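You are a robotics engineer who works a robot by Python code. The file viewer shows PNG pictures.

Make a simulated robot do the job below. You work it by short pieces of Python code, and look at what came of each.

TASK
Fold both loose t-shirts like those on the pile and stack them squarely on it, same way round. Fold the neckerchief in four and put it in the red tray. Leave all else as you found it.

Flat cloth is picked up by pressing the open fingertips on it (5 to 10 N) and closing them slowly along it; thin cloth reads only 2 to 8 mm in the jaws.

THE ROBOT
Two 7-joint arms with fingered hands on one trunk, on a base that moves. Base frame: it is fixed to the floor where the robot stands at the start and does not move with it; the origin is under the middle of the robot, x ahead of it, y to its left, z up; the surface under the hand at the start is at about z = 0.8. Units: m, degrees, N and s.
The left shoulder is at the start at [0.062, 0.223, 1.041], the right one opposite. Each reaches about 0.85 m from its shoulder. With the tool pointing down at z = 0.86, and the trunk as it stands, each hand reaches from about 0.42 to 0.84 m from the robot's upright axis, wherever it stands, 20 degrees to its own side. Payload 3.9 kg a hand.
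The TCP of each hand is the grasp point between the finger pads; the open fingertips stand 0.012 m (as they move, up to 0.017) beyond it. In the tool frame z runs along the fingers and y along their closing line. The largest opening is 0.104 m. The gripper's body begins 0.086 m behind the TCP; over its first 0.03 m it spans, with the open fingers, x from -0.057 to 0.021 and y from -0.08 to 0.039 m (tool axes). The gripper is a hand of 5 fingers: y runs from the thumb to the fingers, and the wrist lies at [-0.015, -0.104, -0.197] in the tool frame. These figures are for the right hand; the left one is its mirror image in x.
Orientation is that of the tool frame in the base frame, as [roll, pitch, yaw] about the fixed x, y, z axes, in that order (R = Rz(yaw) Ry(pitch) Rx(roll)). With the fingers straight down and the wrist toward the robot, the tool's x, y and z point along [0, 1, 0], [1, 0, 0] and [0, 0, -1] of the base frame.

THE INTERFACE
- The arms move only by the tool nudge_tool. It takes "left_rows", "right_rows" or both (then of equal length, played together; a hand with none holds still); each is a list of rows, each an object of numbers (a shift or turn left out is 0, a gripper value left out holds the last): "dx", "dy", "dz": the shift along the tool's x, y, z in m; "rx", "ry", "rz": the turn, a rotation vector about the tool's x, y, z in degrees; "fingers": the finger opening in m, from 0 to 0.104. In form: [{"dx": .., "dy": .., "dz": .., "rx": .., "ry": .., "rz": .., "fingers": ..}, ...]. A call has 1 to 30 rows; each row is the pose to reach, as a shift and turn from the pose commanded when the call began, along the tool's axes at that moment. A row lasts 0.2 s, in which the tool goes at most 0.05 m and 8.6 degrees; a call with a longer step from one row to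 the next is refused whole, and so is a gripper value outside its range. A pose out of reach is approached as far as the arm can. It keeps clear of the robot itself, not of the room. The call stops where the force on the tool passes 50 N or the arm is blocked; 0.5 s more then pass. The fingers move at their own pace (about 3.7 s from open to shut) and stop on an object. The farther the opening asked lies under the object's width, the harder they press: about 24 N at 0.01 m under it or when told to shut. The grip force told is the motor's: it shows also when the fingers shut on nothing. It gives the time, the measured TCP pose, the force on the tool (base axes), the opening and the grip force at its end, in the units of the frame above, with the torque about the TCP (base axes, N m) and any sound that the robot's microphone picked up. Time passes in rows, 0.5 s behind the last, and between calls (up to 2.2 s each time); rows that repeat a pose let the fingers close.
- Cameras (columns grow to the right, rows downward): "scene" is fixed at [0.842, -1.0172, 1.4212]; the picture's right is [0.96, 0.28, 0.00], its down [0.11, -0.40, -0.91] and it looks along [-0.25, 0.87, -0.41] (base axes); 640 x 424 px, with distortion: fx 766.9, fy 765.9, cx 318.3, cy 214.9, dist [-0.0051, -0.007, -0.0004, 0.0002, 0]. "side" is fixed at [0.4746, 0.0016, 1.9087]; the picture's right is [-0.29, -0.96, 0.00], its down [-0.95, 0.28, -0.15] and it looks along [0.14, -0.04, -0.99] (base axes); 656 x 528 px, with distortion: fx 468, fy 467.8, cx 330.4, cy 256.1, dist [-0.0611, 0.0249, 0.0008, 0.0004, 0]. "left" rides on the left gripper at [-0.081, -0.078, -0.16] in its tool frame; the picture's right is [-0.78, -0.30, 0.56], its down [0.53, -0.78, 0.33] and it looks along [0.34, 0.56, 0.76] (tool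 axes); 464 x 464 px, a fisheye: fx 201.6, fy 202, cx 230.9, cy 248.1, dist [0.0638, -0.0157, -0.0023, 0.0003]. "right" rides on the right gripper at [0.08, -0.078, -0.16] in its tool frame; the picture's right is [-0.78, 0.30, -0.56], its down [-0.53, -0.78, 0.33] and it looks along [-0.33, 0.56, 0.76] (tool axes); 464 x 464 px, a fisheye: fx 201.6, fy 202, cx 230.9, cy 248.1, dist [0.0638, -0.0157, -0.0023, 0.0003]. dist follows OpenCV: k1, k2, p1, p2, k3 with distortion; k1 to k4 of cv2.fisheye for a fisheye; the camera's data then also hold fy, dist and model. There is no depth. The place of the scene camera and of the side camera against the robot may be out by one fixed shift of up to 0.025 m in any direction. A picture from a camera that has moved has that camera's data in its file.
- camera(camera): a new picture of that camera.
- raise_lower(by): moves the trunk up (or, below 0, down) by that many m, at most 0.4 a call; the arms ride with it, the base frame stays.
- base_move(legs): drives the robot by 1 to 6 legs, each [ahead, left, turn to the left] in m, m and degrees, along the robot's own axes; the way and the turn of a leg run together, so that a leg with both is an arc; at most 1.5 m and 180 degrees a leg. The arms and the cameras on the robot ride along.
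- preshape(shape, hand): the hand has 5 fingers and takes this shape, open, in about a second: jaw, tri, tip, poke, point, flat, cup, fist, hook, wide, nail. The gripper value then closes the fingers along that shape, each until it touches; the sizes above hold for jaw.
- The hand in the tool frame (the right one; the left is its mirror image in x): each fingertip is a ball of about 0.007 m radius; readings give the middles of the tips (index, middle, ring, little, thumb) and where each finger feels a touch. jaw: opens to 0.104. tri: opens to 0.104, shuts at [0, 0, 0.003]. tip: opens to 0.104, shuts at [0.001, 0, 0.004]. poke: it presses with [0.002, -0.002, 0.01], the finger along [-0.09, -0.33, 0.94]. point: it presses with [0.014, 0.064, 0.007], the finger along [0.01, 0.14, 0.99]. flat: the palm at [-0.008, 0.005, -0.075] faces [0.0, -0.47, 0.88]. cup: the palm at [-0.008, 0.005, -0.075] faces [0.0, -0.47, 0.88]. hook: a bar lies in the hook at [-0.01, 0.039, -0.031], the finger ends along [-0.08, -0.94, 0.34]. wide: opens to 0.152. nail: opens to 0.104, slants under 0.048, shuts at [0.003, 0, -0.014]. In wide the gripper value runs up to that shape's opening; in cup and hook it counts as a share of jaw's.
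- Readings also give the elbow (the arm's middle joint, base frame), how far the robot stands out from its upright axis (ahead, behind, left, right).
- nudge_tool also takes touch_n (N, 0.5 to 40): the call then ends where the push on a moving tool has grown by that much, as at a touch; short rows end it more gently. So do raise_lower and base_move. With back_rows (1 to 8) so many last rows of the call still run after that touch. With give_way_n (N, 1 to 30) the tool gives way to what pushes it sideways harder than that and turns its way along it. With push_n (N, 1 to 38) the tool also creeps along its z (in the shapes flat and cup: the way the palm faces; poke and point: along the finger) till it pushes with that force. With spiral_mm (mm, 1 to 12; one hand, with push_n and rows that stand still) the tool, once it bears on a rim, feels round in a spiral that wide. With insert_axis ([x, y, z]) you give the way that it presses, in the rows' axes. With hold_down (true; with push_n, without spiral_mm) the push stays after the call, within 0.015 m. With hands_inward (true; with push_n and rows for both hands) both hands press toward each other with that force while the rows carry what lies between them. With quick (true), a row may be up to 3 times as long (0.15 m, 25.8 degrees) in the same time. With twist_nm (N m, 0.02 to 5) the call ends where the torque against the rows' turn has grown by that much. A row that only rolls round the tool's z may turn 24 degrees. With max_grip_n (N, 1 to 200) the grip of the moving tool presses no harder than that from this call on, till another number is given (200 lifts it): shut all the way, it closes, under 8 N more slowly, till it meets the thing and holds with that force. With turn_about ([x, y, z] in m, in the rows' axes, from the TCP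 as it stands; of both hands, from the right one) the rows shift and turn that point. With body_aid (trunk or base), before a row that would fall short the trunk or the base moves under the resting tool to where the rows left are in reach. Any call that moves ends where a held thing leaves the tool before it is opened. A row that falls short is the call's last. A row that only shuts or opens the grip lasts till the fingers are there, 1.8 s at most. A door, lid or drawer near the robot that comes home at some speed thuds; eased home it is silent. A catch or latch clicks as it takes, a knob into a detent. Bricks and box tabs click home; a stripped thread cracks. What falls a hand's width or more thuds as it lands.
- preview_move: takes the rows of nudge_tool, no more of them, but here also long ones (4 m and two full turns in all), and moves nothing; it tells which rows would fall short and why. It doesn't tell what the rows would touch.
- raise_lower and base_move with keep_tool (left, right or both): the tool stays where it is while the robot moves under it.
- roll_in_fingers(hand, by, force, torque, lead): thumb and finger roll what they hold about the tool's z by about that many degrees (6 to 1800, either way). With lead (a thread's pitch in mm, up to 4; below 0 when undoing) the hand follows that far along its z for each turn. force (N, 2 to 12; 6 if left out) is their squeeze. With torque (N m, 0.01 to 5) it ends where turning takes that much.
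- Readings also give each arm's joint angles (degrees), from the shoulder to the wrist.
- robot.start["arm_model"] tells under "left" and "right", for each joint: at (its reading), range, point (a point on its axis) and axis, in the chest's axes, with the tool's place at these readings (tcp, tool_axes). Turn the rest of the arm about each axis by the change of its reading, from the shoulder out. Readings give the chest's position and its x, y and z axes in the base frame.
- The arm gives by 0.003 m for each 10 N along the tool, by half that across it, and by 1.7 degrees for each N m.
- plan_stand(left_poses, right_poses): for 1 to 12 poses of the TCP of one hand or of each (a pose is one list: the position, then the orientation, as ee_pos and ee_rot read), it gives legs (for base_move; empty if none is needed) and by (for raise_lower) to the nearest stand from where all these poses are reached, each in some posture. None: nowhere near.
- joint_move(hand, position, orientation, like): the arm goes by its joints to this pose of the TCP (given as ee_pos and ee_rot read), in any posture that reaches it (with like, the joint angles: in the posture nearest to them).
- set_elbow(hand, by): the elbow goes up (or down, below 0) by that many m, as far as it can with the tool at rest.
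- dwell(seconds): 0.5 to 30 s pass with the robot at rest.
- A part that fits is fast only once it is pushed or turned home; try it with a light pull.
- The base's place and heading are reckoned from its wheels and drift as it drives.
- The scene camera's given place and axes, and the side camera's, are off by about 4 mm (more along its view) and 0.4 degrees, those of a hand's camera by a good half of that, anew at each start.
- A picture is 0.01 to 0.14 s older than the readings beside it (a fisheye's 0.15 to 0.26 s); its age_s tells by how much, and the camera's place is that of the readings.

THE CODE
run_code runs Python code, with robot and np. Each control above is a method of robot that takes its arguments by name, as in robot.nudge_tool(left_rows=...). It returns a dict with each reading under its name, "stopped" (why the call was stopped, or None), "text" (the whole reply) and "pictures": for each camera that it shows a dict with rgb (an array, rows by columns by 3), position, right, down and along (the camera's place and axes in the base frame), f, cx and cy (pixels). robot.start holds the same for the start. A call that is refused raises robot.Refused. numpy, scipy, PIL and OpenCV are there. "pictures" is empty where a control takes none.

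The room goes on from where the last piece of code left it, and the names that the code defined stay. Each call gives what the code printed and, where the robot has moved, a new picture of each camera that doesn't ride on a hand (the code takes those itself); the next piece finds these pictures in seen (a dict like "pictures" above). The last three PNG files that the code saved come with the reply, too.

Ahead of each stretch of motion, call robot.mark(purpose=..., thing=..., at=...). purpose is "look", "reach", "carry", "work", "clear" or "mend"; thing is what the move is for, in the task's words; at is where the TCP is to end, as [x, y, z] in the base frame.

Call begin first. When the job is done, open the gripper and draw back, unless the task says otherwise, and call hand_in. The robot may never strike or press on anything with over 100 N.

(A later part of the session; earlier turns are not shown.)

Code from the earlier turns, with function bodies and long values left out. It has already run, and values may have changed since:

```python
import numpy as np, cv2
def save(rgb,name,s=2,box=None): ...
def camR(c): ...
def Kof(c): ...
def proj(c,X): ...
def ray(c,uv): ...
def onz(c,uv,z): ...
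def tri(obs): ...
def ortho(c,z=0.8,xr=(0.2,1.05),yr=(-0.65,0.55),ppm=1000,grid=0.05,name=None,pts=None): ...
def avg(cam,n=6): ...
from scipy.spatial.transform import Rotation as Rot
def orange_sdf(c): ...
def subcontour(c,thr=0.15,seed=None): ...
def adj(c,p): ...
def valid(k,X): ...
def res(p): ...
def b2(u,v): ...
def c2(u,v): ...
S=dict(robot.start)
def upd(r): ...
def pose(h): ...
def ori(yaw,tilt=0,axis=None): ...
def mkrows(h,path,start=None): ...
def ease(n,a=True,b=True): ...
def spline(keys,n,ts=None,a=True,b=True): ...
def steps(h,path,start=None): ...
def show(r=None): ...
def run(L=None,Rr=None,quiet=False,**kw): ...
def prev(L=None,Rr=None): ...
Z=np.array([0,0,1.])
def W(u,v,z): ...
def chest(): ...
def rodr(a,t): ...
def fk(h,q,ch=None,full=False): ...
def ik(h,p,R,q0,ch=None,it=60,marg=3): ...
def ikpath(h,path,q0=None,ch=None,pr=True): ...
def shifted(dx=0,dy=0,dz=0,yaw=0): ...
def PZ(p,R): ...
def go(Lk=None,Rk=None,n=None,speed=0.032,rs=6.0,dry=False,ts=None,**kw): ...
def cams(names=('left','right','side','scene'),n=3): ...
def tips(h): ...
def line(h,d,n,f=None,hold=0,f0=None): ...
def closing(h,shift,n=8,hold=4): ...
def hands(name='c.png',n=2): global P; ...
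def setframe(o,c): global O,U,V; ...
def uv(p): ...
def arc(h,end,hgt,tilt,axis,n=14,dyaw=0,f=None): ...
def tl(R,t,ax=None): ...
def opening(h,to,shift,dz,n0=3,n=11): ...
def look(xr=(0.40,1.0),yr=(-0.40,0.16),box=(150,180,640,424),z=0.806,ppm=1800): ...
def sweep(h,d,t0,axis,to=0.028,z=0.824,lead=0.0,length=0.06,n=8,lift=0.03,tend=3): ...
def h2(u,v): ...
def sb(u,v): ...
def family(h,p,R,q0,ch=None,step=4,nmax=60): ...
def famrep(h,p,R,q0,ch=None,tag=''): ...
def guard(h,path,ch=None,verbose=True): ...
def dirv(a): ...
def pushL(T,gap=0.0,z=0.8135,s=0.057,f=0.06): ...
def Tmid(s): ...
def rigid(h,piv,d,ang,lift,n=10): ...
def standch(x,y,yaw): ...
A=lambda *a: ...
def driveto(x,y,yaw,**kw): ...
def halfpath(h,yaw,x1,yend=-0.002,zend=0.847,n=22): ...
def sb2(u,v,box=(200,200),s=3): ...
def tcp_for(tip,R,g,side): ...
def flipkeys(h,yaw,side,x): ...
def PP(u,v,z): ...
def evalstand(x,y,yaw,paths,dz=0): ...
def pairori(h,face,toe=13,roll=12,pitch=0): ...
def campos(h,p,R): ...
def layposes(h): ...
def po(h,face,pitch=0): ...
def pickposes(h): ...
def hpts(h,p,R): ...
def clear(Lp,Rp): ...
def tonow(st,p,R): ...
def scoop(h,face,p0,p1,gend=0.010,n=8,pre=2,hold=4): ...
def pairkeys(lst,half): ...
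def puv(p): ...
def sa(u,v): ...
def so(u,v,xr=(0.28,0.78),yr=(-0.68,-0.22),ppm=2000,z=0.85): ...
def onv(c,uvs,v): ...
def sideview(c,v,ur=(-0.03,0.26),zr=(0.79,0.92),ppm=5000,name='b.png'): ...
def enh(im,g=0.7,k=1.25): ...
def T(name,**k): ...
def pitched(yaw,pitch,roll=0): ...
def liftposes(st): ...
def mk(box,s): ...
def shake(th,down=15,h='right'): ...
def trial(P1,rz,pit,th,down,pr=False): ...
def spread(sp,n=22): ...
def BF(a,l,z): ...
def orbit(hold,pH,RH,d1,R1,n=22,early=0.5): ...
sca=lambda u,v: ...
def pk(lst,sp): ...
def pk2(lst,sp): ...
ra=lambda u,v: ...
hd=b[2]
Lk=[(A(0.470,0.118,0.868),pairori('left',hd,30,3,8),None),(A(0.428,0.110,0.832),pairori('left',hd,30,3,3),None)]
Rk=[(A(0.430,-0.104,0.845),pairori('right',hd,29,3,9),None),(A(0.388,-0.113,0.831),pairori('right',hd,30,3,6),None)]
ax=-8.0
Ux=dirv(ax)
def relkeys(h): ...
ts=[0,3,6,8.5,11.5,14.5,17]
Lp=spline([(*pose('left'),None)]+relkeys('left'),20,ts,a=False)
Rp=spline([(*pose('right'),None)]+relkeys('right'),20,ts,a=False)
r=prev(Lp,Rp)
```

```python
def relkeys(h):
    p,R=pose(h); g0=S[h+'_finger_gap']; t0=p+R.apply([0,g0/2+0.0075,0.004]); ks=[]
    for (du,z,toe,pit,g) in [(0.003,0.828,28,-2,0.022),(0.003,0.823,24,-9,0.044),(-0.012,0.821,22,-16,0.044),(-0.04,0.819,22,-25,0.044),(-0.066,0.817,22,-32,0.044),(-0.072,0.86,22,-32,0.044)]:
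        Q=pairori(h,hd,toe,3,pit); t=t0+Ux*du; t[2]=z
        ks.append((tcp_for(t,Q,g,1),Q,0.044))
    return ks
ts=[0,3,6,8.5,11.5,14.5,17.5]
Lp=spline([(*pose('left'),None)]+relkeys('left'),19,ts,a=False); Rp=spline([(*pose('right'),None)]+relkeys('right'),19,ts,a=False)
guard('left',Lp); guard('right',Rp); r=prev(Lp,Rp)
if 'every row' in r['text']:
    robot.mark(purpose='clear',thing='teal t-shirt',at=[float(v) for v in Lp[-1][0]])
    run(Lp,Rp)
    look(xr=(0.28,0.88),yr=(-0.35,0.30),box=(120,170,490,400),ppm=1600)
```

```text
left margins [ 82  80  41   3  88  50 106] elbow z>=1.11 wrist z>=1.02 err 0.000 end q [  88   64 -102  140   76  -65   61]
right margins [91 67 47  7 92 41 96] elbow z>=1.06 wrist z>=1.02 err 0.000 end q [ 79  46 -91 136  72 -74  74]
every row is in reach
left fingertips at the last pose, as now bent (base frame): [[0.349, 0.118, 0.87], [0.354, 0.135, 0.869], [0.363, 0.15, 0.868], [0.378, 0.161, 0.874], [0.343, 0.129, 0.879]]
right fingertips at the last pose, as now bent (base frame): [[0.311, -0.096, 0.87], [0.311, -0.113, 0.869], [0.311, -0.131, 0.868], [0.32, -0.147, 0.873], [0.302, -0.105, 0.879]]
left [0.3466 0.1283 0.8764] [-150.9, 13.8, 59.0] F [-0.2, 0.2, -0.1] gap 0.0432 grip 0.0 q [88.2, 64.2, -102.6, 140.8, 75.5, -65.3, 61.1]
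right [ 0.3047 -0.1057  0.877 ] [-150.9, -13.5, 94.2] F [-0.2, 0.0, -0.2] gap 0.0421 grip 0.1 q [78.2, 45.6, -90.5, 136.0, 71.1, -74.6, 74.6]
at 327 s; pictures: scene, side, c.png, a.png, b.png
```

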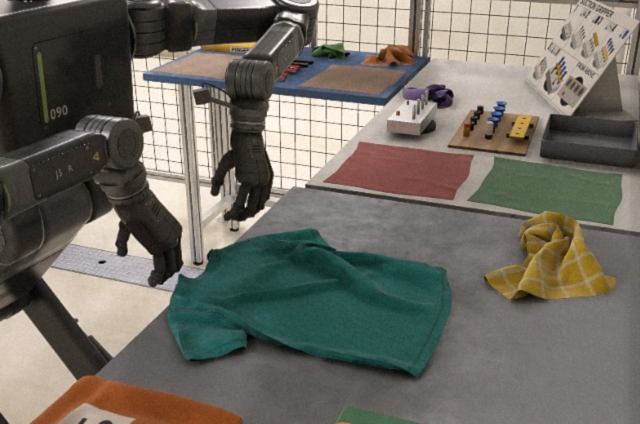

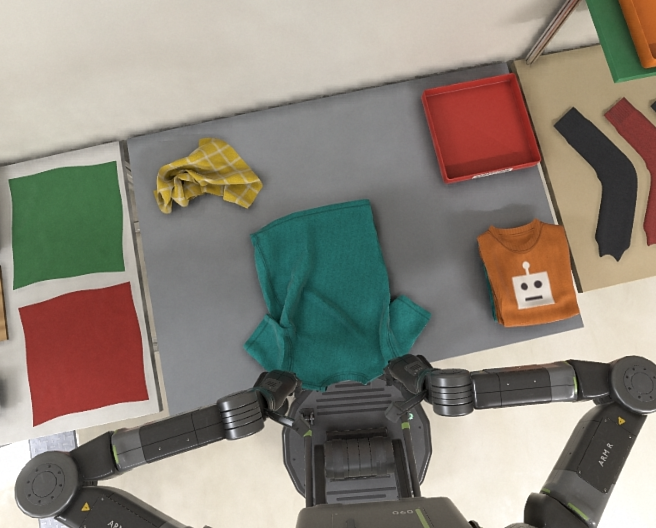

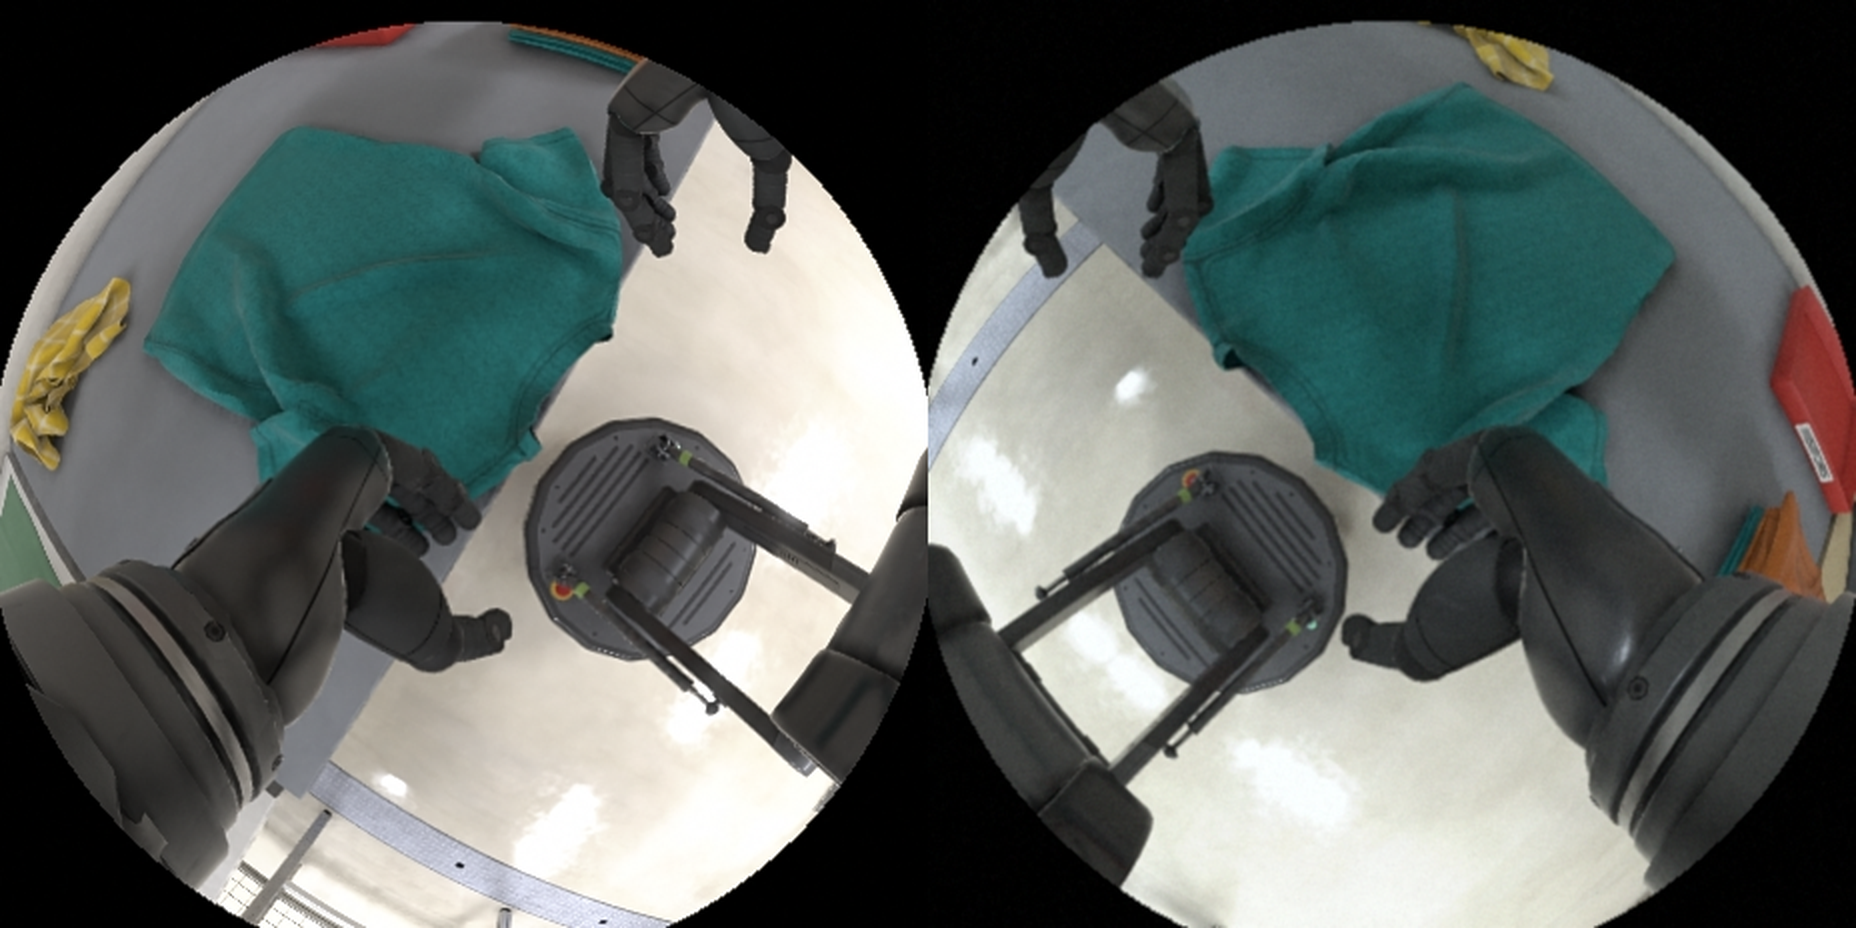

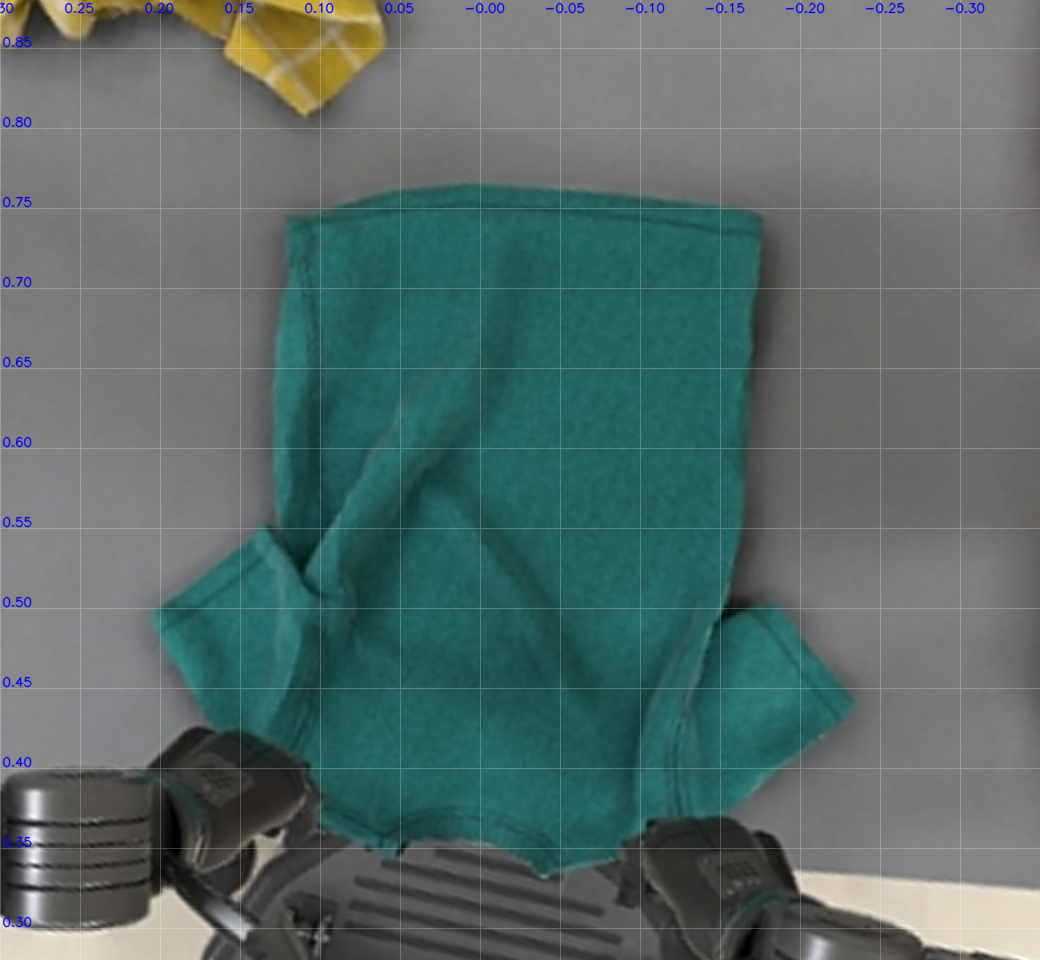

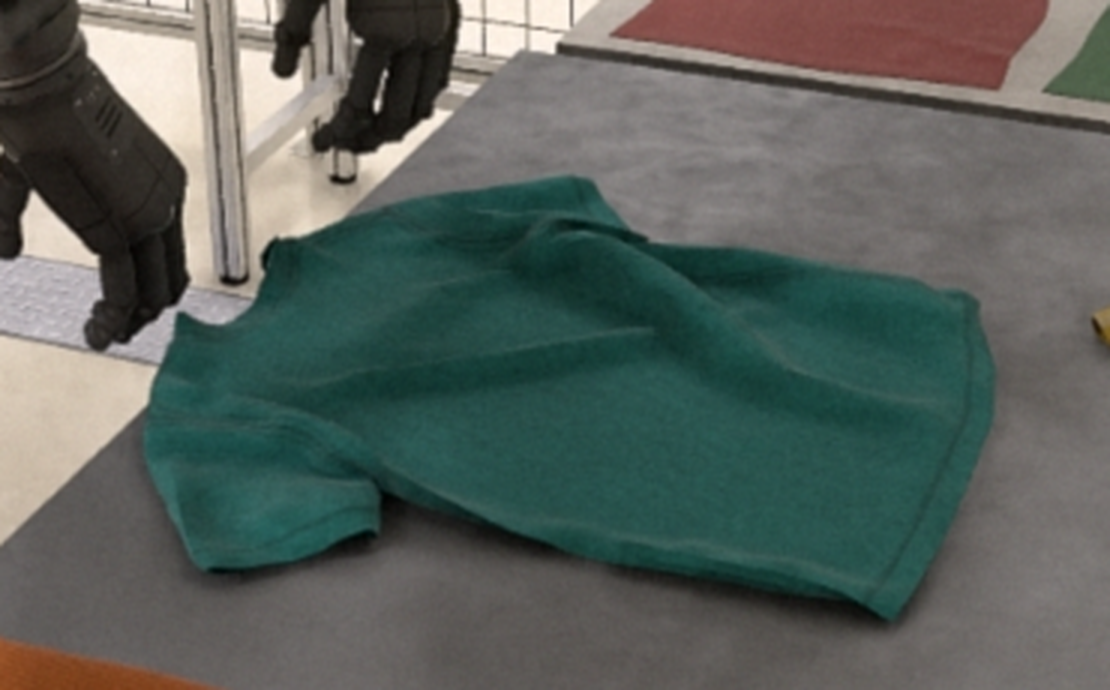

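```python
ax=-3.5; O=A(0.338,0.003,0); U=dirv(ax); Ls=dirv(ax+90); V=-Ls
def SW(u,s,z): return O+U*u+Ls*s+Z*z
def us(p): p=np.r_[p[0],p[1],0]; return np.round([(p-O)@U,(p-O)@Ls],3)
for n,p in dict(ltip=(0.497,0.205),llow=(0.552,0.135),rtip=(0.44,-0.235),rlow=(0.503,-0.185),lhem=(0.744,0.121),rhem=(0.745,-0.176),lmid=(0.62,0.128),rmid=(0.62,-0.167),lcol=(0.345,0.053),rcol=(0.333,-0.042)).items(): print(n,us(p))
def oL(t=0,d=0): return pitched(ax-90+d,t)
def oR(t=0,d=0): return pitched(ax+90+d,t)
# left fold (moving right): fingers trailing => left hand pitch<0, right hand pitch>0
pl={'left':[(SW(0.16,0.2,0.9),oL(0,30)),(SW(0.375,0.145,0.82),oL()),(SW(0.375,0.09,0.86),oL(-10)),(SW(0.375,0.05,0.83),oL(-22)),(SW(0.375,-0.03,0.83),oL(14))],
    'right':[(SW(0.13,-0.2,0.9),oR(0,-30)),(SW(0.14,0.21,0.82),oR()),(SW(0.14,0.09,0.9),oR(10)),(SW(0.14,-0.02,0.83),oR(22)),(SW(0.14,-0.10,0.83),oR(-14))]}
pr_={'right':[(SW(0.16,-0.1,0.9),oR(0,-30)),(SW(0.375,-0.145,0.82),oR()),(SW(0.375,-0.09,0.86),oR(-10)),(SW(0.375,-0.05,0.83),oR(-22)),(SW(0.375,0.03,0.83),oR(14))],
    'left':[(SW(0.2,0.0,0.9),oL(0,30)),(SW(0.14,-0.21,0.82),oL()),(SW(0.14,-0.09,0.9),oL(-10)),(SW(0.14,0.02,0.83),oL(22)),(SW(0.14,0.10,0.83),oL(-14))]}
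for st in [(0.0756,0.029,-13.4),(0.0756,0.029,-3.5),(0.11,0.02,-3.5)]:
    print(st); print(' L',evalstand(*st,pl)); print(' R',evalstand(*st,pr_))
```

```text
ltip [0.146 0.211]
llow [0.206 0.145]
rtip [ 0.116 -0.231]
rlow [ 0.176 -0.178]
lhem [0.398 0.143]
rhem [ 0.417 -0.154]
lmid [0.274 0.142]
rmid [ 0.292 -0.152]
lcol [0.004 0.05 ]
rcol [-0.002 -0.045]
(0.0756, 0.029, -13.4)
 L {'left': (array([80, 31, 44, 21, 32, 44, 86]), np.float64(0.0), np.float64(1.07)), 'right': (array([ 90,   9,  56,  31,  54,  50, 109]), np.float64(0.0), np.float64(1.0))}
 R {'right': (array([85,  5, 39,  5, 17, 41, 75]), np.float64(0.036), np.float64(1.08)), 'left': (array([ 77,  29,  43,  31,  48,  60, 112]), np.float64(0.0), np.float64(1.06))}
(0.0756, 0.029, -3.5)
 L {'left': (array([81, 12, 49,  5, 36, 38, 76]), np.float64(0.017), np.float64(1.08)), 'right': (array([ 90,  21,  55,  23,  53,  53, 112]), np.float64(0.0), np.float64(1.02))}
 R {'right': (array([85, 14, 51,  5, 30, 36, 75]), np.float64(0.015), np.float64(1.08)), 'left': (array([ 79,  17,  47,  40,  50,  58, 112]), np.float64(0.0), np.float64(1.03))}
(0.11, 0.02, -3.5)
 L {'left': (array([80, 20, 46, 20, 36, 43, 85]), np.float64(0.0), np.float64(1.07)), 'right': (array([ 90,  21,  53,  16,  56,  55, 117]), np.float64(0.0), np.float64(1.02))}
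 R {'right': (array([86, 22, 53, 20, 43, 42, 87]), np.float64(0.0), np.float64(1.06)), 'left': (array([ 77,  20,  42,  32,  52,  60, 115]), np.float64(0.0), np.float64(1.04))}
at 327 s; pictures: none, as the robot has not moved
```

```python
robot.mark(purpose='reach',thing='teal t-shirt sleeves',at=[0.495,0.185,0.82])
driveto(0.115,0.02,-3.5)
b=S['robot x, y, heading']; cb=A(b[0],b[1],0); hd=b[2]
g=0.036
RL=oL(-8,12); RR=oR(8*-1,-12)
tL=A(0.497,0.162,0.8175); tR=A(0.458,-0.186,0.8165)
pL=tcp_for(tL,RL,g,1); pR=tcp_for(tR,RR,g,1)
Lk=[(pL+A(-0.025,0.002,0.035),oL(-12,22),g),(pL,RL,g)]
Rk=[(pR+A(-0.025,0.01,0.035),oR(-12,-25),g),(pR,RR,g)]
Lp=spline([(*pose('left'),None)]+Lk,14); Rp=spline([(*pose('right'),None)]+Rk,14)
guard('left',Lp); guard('right',Rp); print(clear(Lp,Rp),steps('left',Lp),steps('right',Rp)); r=prev(Lp,Rp)
```

```text
left [0.364  0.1666 0.8761] [-150.7, 13.9, 69.2] F [0.0, 0.2, -0.2] gap 0.0432 grip 0.1 q [88.2, 64.3, -102.6, 140.8, 75.7, -65.3, 61.0]
right [ 0.3645 -0.0717  0.8768] [-150.9, -13.5, 104.3] F [-0.3, -0.5, 0.0] gap 0.0421 grip 0.1 q [78.2, 45.6, -90.5, 136.0, 71.1, -74.6, 74.6]
base [0.1172, 0.0195, -3.2] elbows [0.326, 0.519, 1.142] [0.352, -0.437, 1.097]
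left margins [ 80  82  43   4  74  50 113] elbow z>=1.13 wrist z>=1.03 err 0.000 end q [  84   60 -104  116   90  -46  -27]
right margins [ 90  70  52   7  76  41 100] elbow z>=1.10 wrist z>=1.03 err 0.000 end q [ 76  67 -95 120  88 -49 -29]
[0.123 0.139 0.163 0.191 0.218 0.228 0.235 0.239 0.243 0.244 0.246 0.248
 0.248 0.248] [np.float64(0.01796288334444642), np.float64(5.565356918218004)] [np.float64(0.019323965291660323), np.float64(5.5305084615244535)]
every row is in reach
left fingertips at the last pose, as now bent (base frame): [[0.491, 0.158, 0.817], [0.508, 0.16, 0.817], [0.525, 0.162, 0.821], [0.541, 0.16, 0.833], [0.489, 0.216, 0.827]]
right fingertips at the last pose, as now bent (base frame): [[0.453, -0.181, 0.816], [0.469, -0.185, 0.816], [0.485, -0.189, 0.82], [0.501, -0.189, 0.831], [0.443, -0.238, 0.825]]
at 329 s; pictures: scene, side
```

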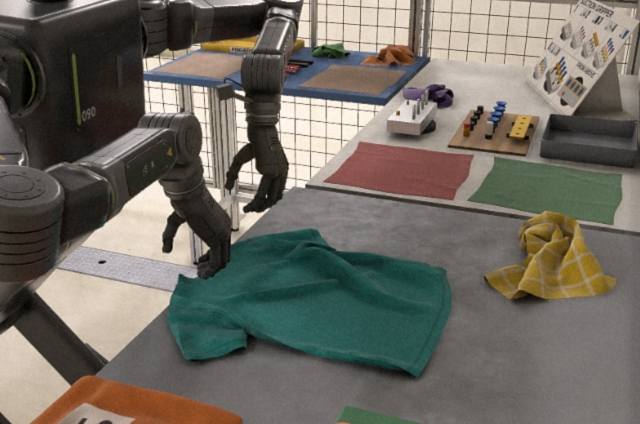

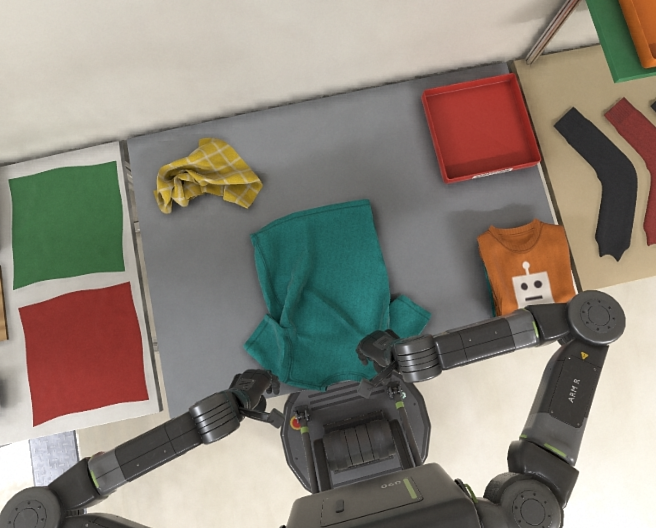

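```python
run(Lp,Rp,quiet=True)
robot.mark(purpose='work',thing='teal t-shirt sleeves (smooth out)',at=[0.475,0.245,0.82])
def slide(h,d,n=8,pre=3):
    p,R=pose(h); d=np.asarray(d,float)
    return [(p,R,None)]*pre+[(p+d*min(s,1),R,None) for s in ease(n,True,True)]
r=run(slide('left',A(-0.020,0.058,0)),slide('right',A(0.002,-0.030,0)),push_n=4)
look(xr=(0.28,0.88),yr=(-0.35,0.33),box=(120,170,490,400),ppm=1600)
```

```text
left [0.4722 0.2452 0.8171] [-172.0, 0.0, 8.6] F [0.1, -1.4, 1.8] gap 0.0367 grip 0.1 q [81.4, 71.3, -102.6, 118.2, 93.5, -46.8, -38.2]
right [ 0.4524 -0.2398  0.8163] [-172.2, -0.1, 164.6] F [-0.9, 1.4, 3.7] gap 0.0372 grip 0.1 q [74.2, 70.6, -94.1, 117.3, 92.1, -49.1, -37.3]
at 336 s; pictures: scene, side, c.png, a.png, b.png
```

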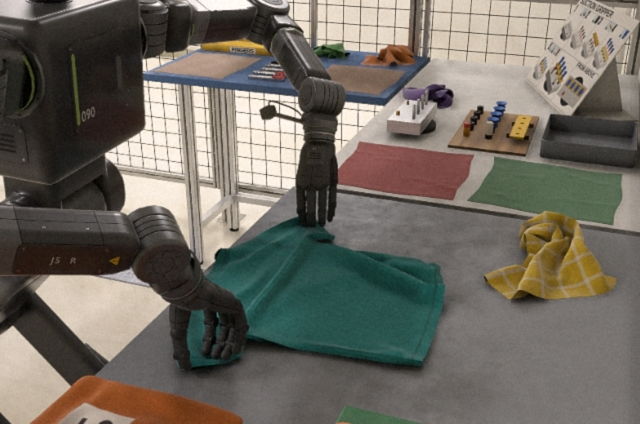

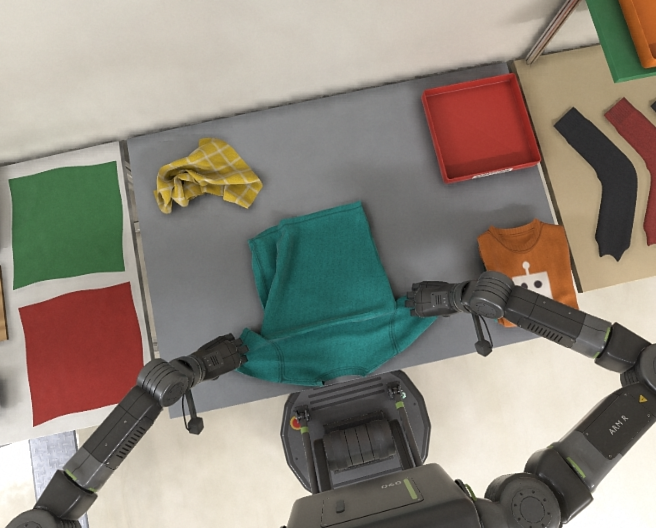

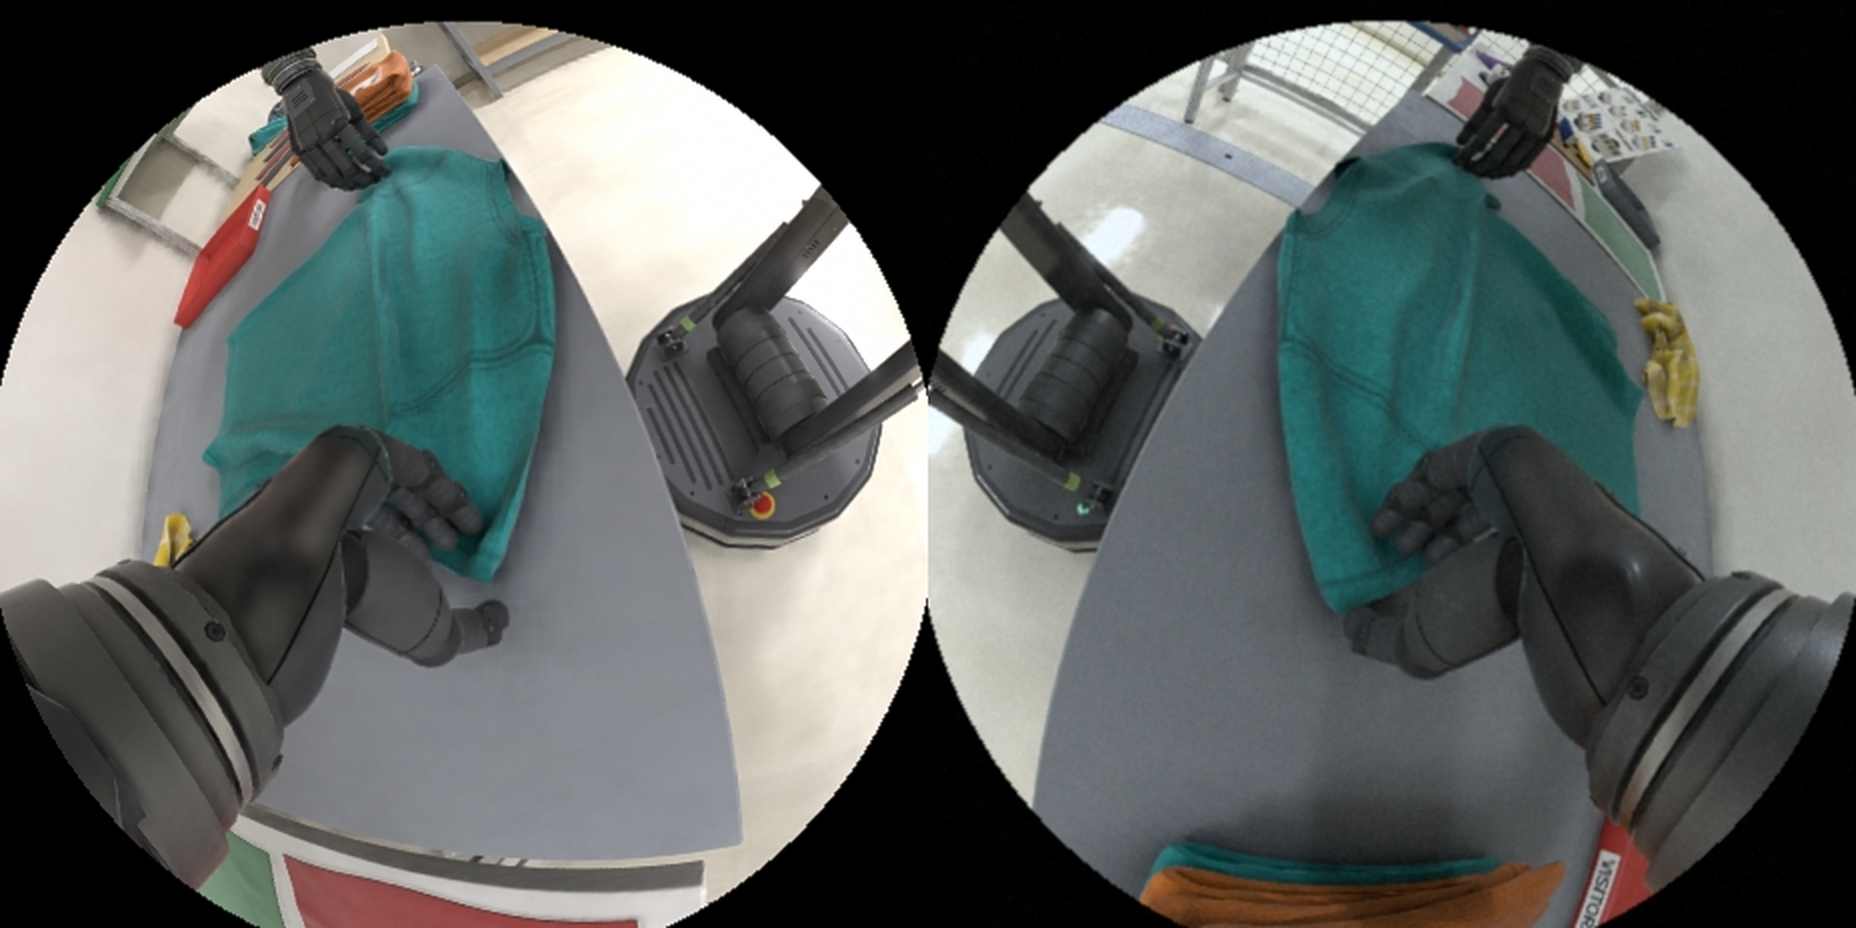

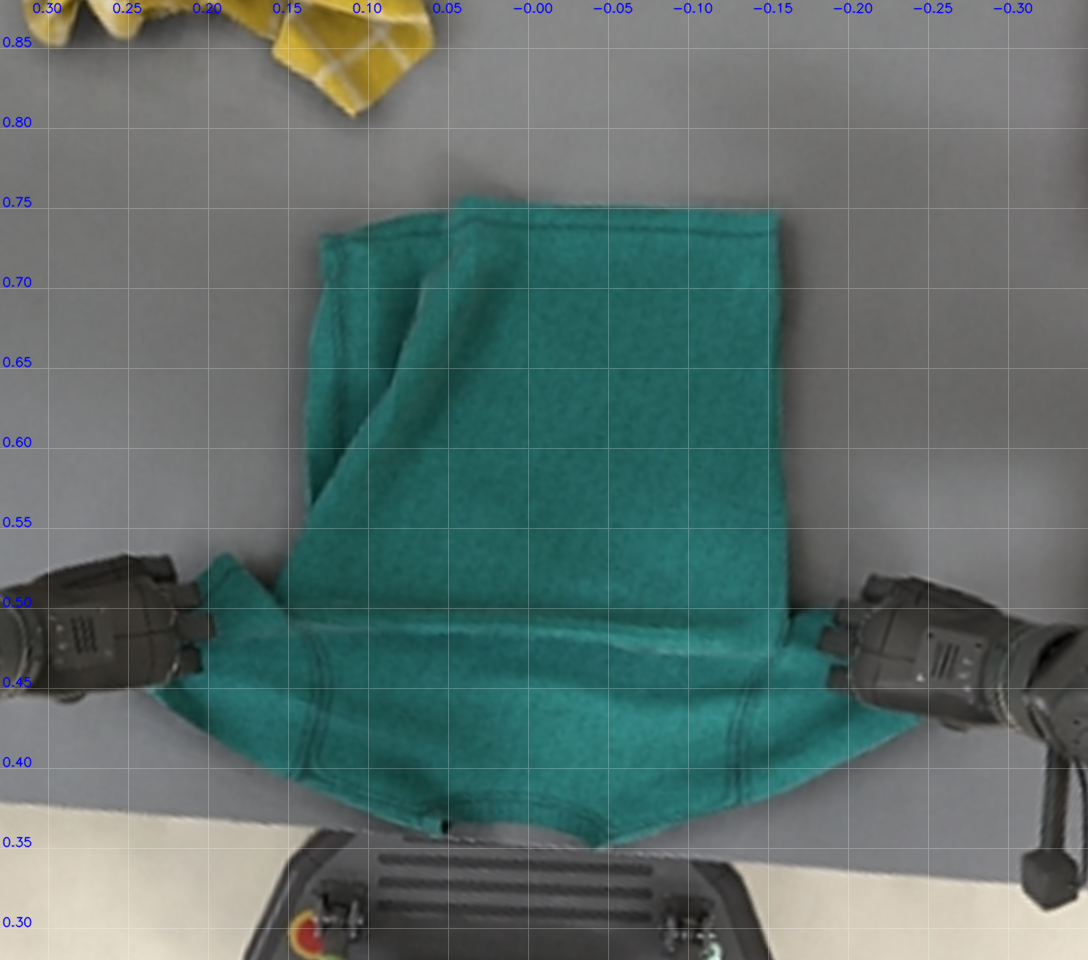

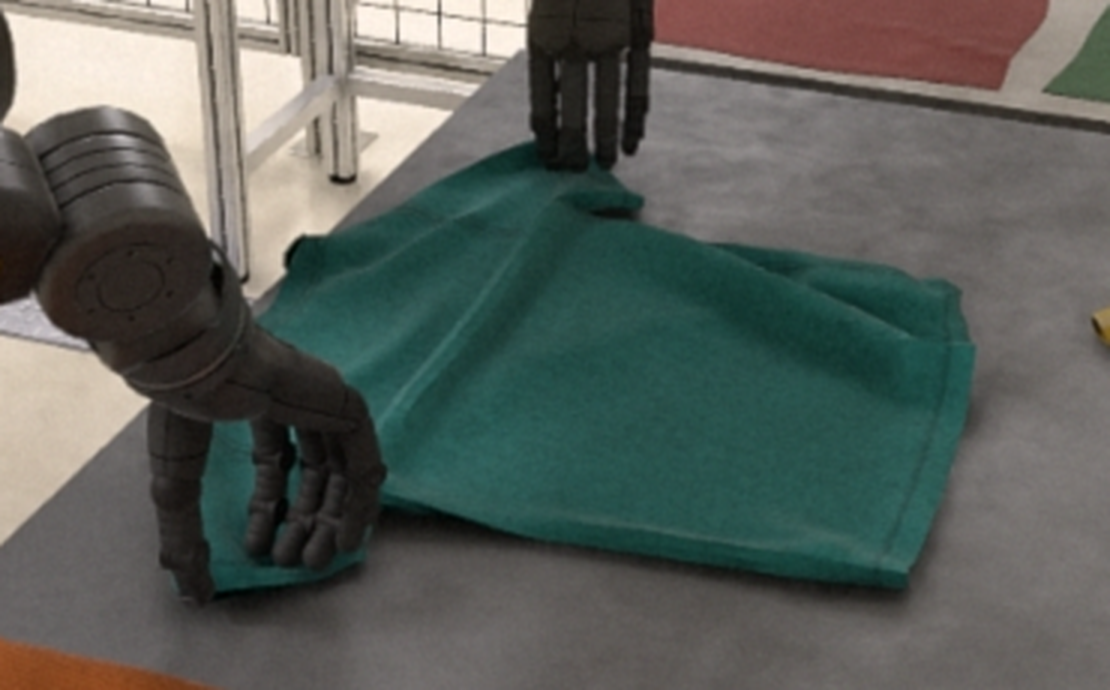

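```python
def oF(h,t=0,d=0,lean=0):
    "side-facing hand; d>0 turns it toward ahead; lean>0: fingers lean ahead"
    R=pitched(ax-90+d,t) if h=='left' else pitched(ax+90-d,t)
    return Rot.from_rotvec(np.radians(-lean)*dirv(ax+90))*R
g=0.036
RL=oF('left',-4,8,4); RR=oF('right',-8,14,4)
pL=tcp_for(A(0.706,0.091,0.8165),RL,g,1); pR=tcp_for(A(0.708,-0.124,0.816),RR,g,1)
l0,_=pose('left'); r0,_=pose('right')
Lk=[(l0+A(0.012,-0.004,0.03),oF('left',-8,12,0),g),((l0+pL)/2+Z*0.05,oF('left',-6,10,2),g),(pL+A(-0.012,0.006,0.03),RL,g),(pL,RL,g)]
Rk=[(r0+A(0.012,0.004,0.03),oF('right',-8,12,0),g),((r0+pR)/2+Z*0.05,oF('right',-8,13,2),g),(pR+A(-0.012,-0.006,0.03),RR,g),(pR,RR,g)]
Lp=spline([(*pose('left'),None)]+Lk,15); Rp=spline([(*pose('right'),None)]+Rk,15)
guard('left',Lp+[(pL+A(0.028,0.02,0),RL,None)]); guard('right',Rp+[(pR+A(0.02,-0.02,0),RR,None)]); print(clear(Lp,Rp),steps('left',Lp),steps('right',Rp)); r=prev(Lp,Rp)
if 'every row' in r['text']:
    robot.mark(purpose='reach',thing='teal t-shirt hem corners',at=[float(v) for v in pL])
    run(Lp,Rp,quiet=True)
    robot.mark(purpose='work',thing='teal t-shirt hem (smooth out)',at=[float(v) for v in pL+A(0.028,0.02,0)])
    r=run(slide('left',A(0.028,0.020,0),6),slide('right',A(0.020,-0.020,0),6),push_n=4.5)
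    look(xr=(0.28,0.88),yr=(-0.35,0.33),box=(120,170,520,420),ppm=1600)
```

```text
left margins [ 83  48  45  26  49  55 101] elbow z>=1.09 wrist z>=1.03 err 0.000 end q [ 80  25 -89  49 115 -60 -71]
right margins [ 88  48  53  27  60  55 113] elbow z>=1.08 wrist z>=1.03 err 0.000 end q [ 78  25 -86  51 104 -60 -59]
[0.334 0.331 0.324 0.308 0.286 0.262 0.238 0.216 0.194 0.171 0.15  0.134
 0.125 0.12  0.118] [np.float64(0.028552149165239443), np.float64(0.7577155090688229)] [np.float64(0.02840289246363248), np.float64(0.4658140450519583)]
every row is in reach
left fingertips at the last pose, as now bent (base frame): [[0.701, 0.091, 0.816], [0.718, 0.092, 0.816], [0.734, 0.093, 0.822], [0.749, 0.091, 0.834], [0.702, 0.142, 0.82]]
right fingertips at the last pose, as now bent (base frame): [[0.702, -0.125, 0.814], [0.719, -0.129, 0.815], [0.734, -0.132, 0.82], [0.749, -0.134, 0.833], [0.692, -0.174, 0.822]]
left [0.733  0.1348 0.8158] [-176.9, -3.8, 4.4] F [-0.4, -2.3, 3.0] gap 0.0364 grip 0.0 q [78.1, 25.1, -87.3, 48.8, 113.2, -60.1, -70.9]
right [ 0.7208 -0.168   0.8165] [-173.3, 3.9, 162.3] F [-1.5, 1.7, 5.3] gap 0.0372 grip 0.0 q [77.1, 25.7, -84.0, 51.9, 102.8, -59.2, -58.4]
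at 344 s; pictures: scene, side, c.png, a.png, b.png
```

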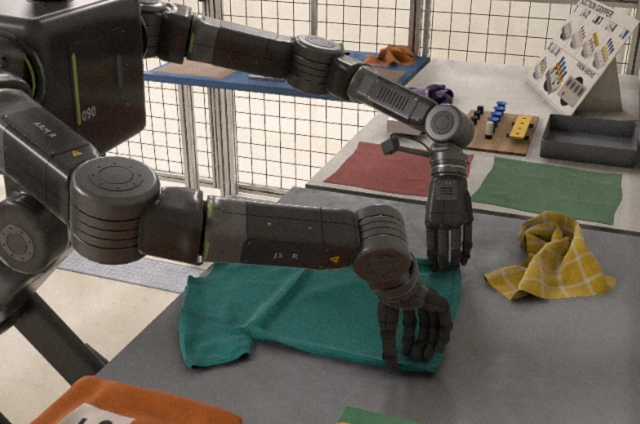

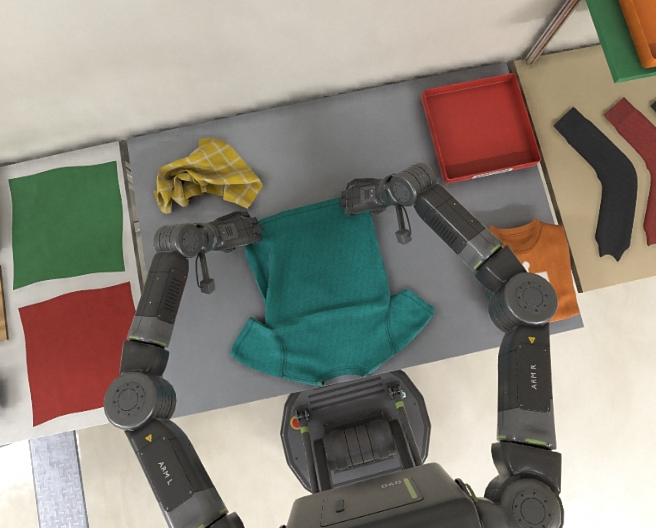

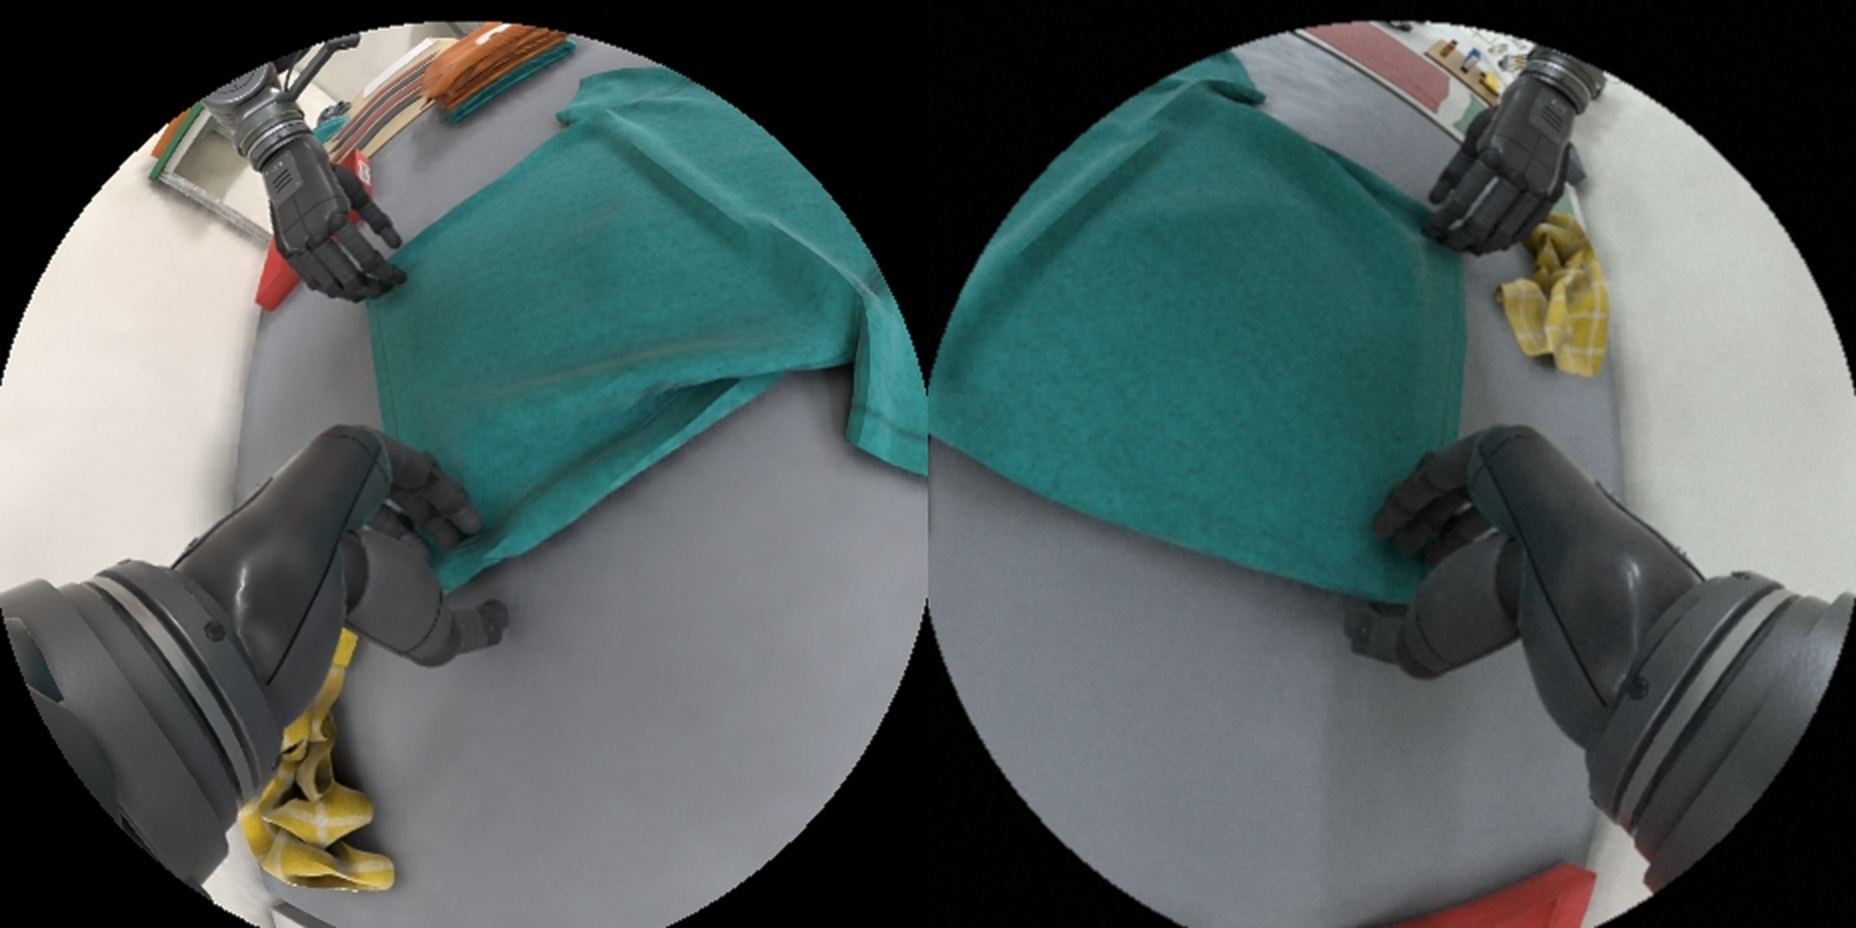

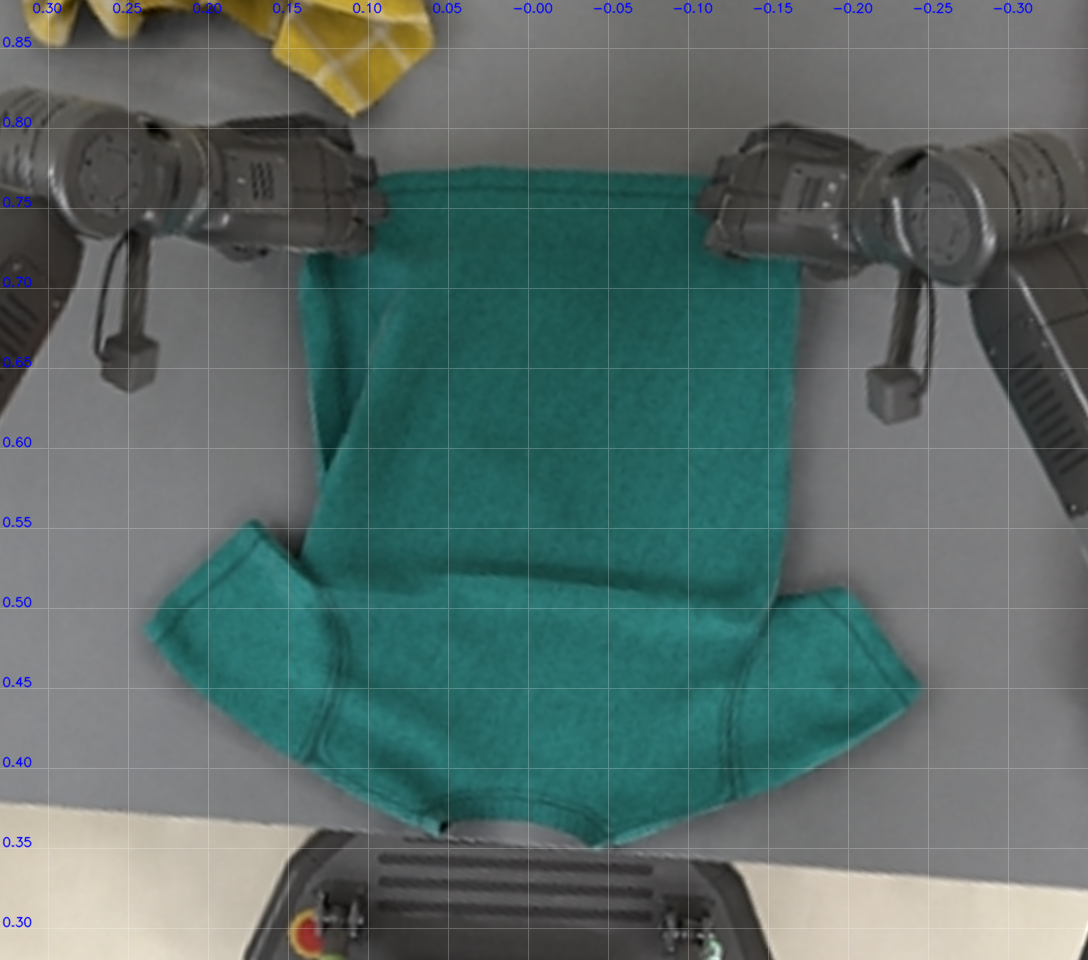

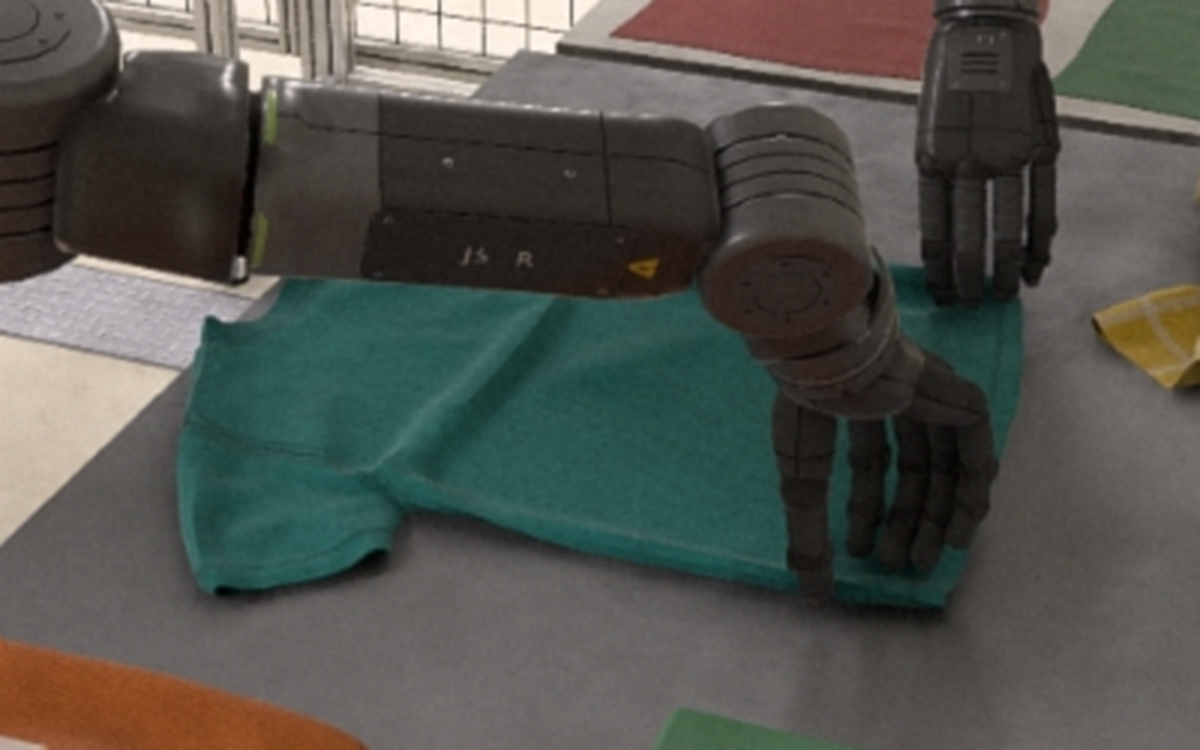

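```python
robot.mark(purpose='work',thing='teal t-shirt hem (smooth out)',at=[0.757,0.141,0.816])
r=run(slide('left',A(0.025,0.006,0),5,0),slide('right',A(0.027,-0.001,0),5,0),push_n=4.5)
look(xr=(0.28,0.88),yr=(-0.35,0.33),box=(120,170,520,420),ppm=1600)
```

```text
left [0.7578 0.1406 0.8152] [-176.9, -3.7, 4.4] F [-1.0, -1.4, 3.7] gap 0.0359 grip 0.1 q [78.2, 18.5, -84.8, 33.7, 114.7, -64.9, -78.9]
right [ 0.7476 -0.1694  0.8163] [-173.1, 4.0, 162.4] F [-1.5, 1.5, 3.7] gap 0.0372 grip 0.0 q [77.7, 18.5, -81.6, 37.1, 104.4, -62.6, -66.4]
at 346 s; pictures: scene, side, c.png, a.png, b.png
```

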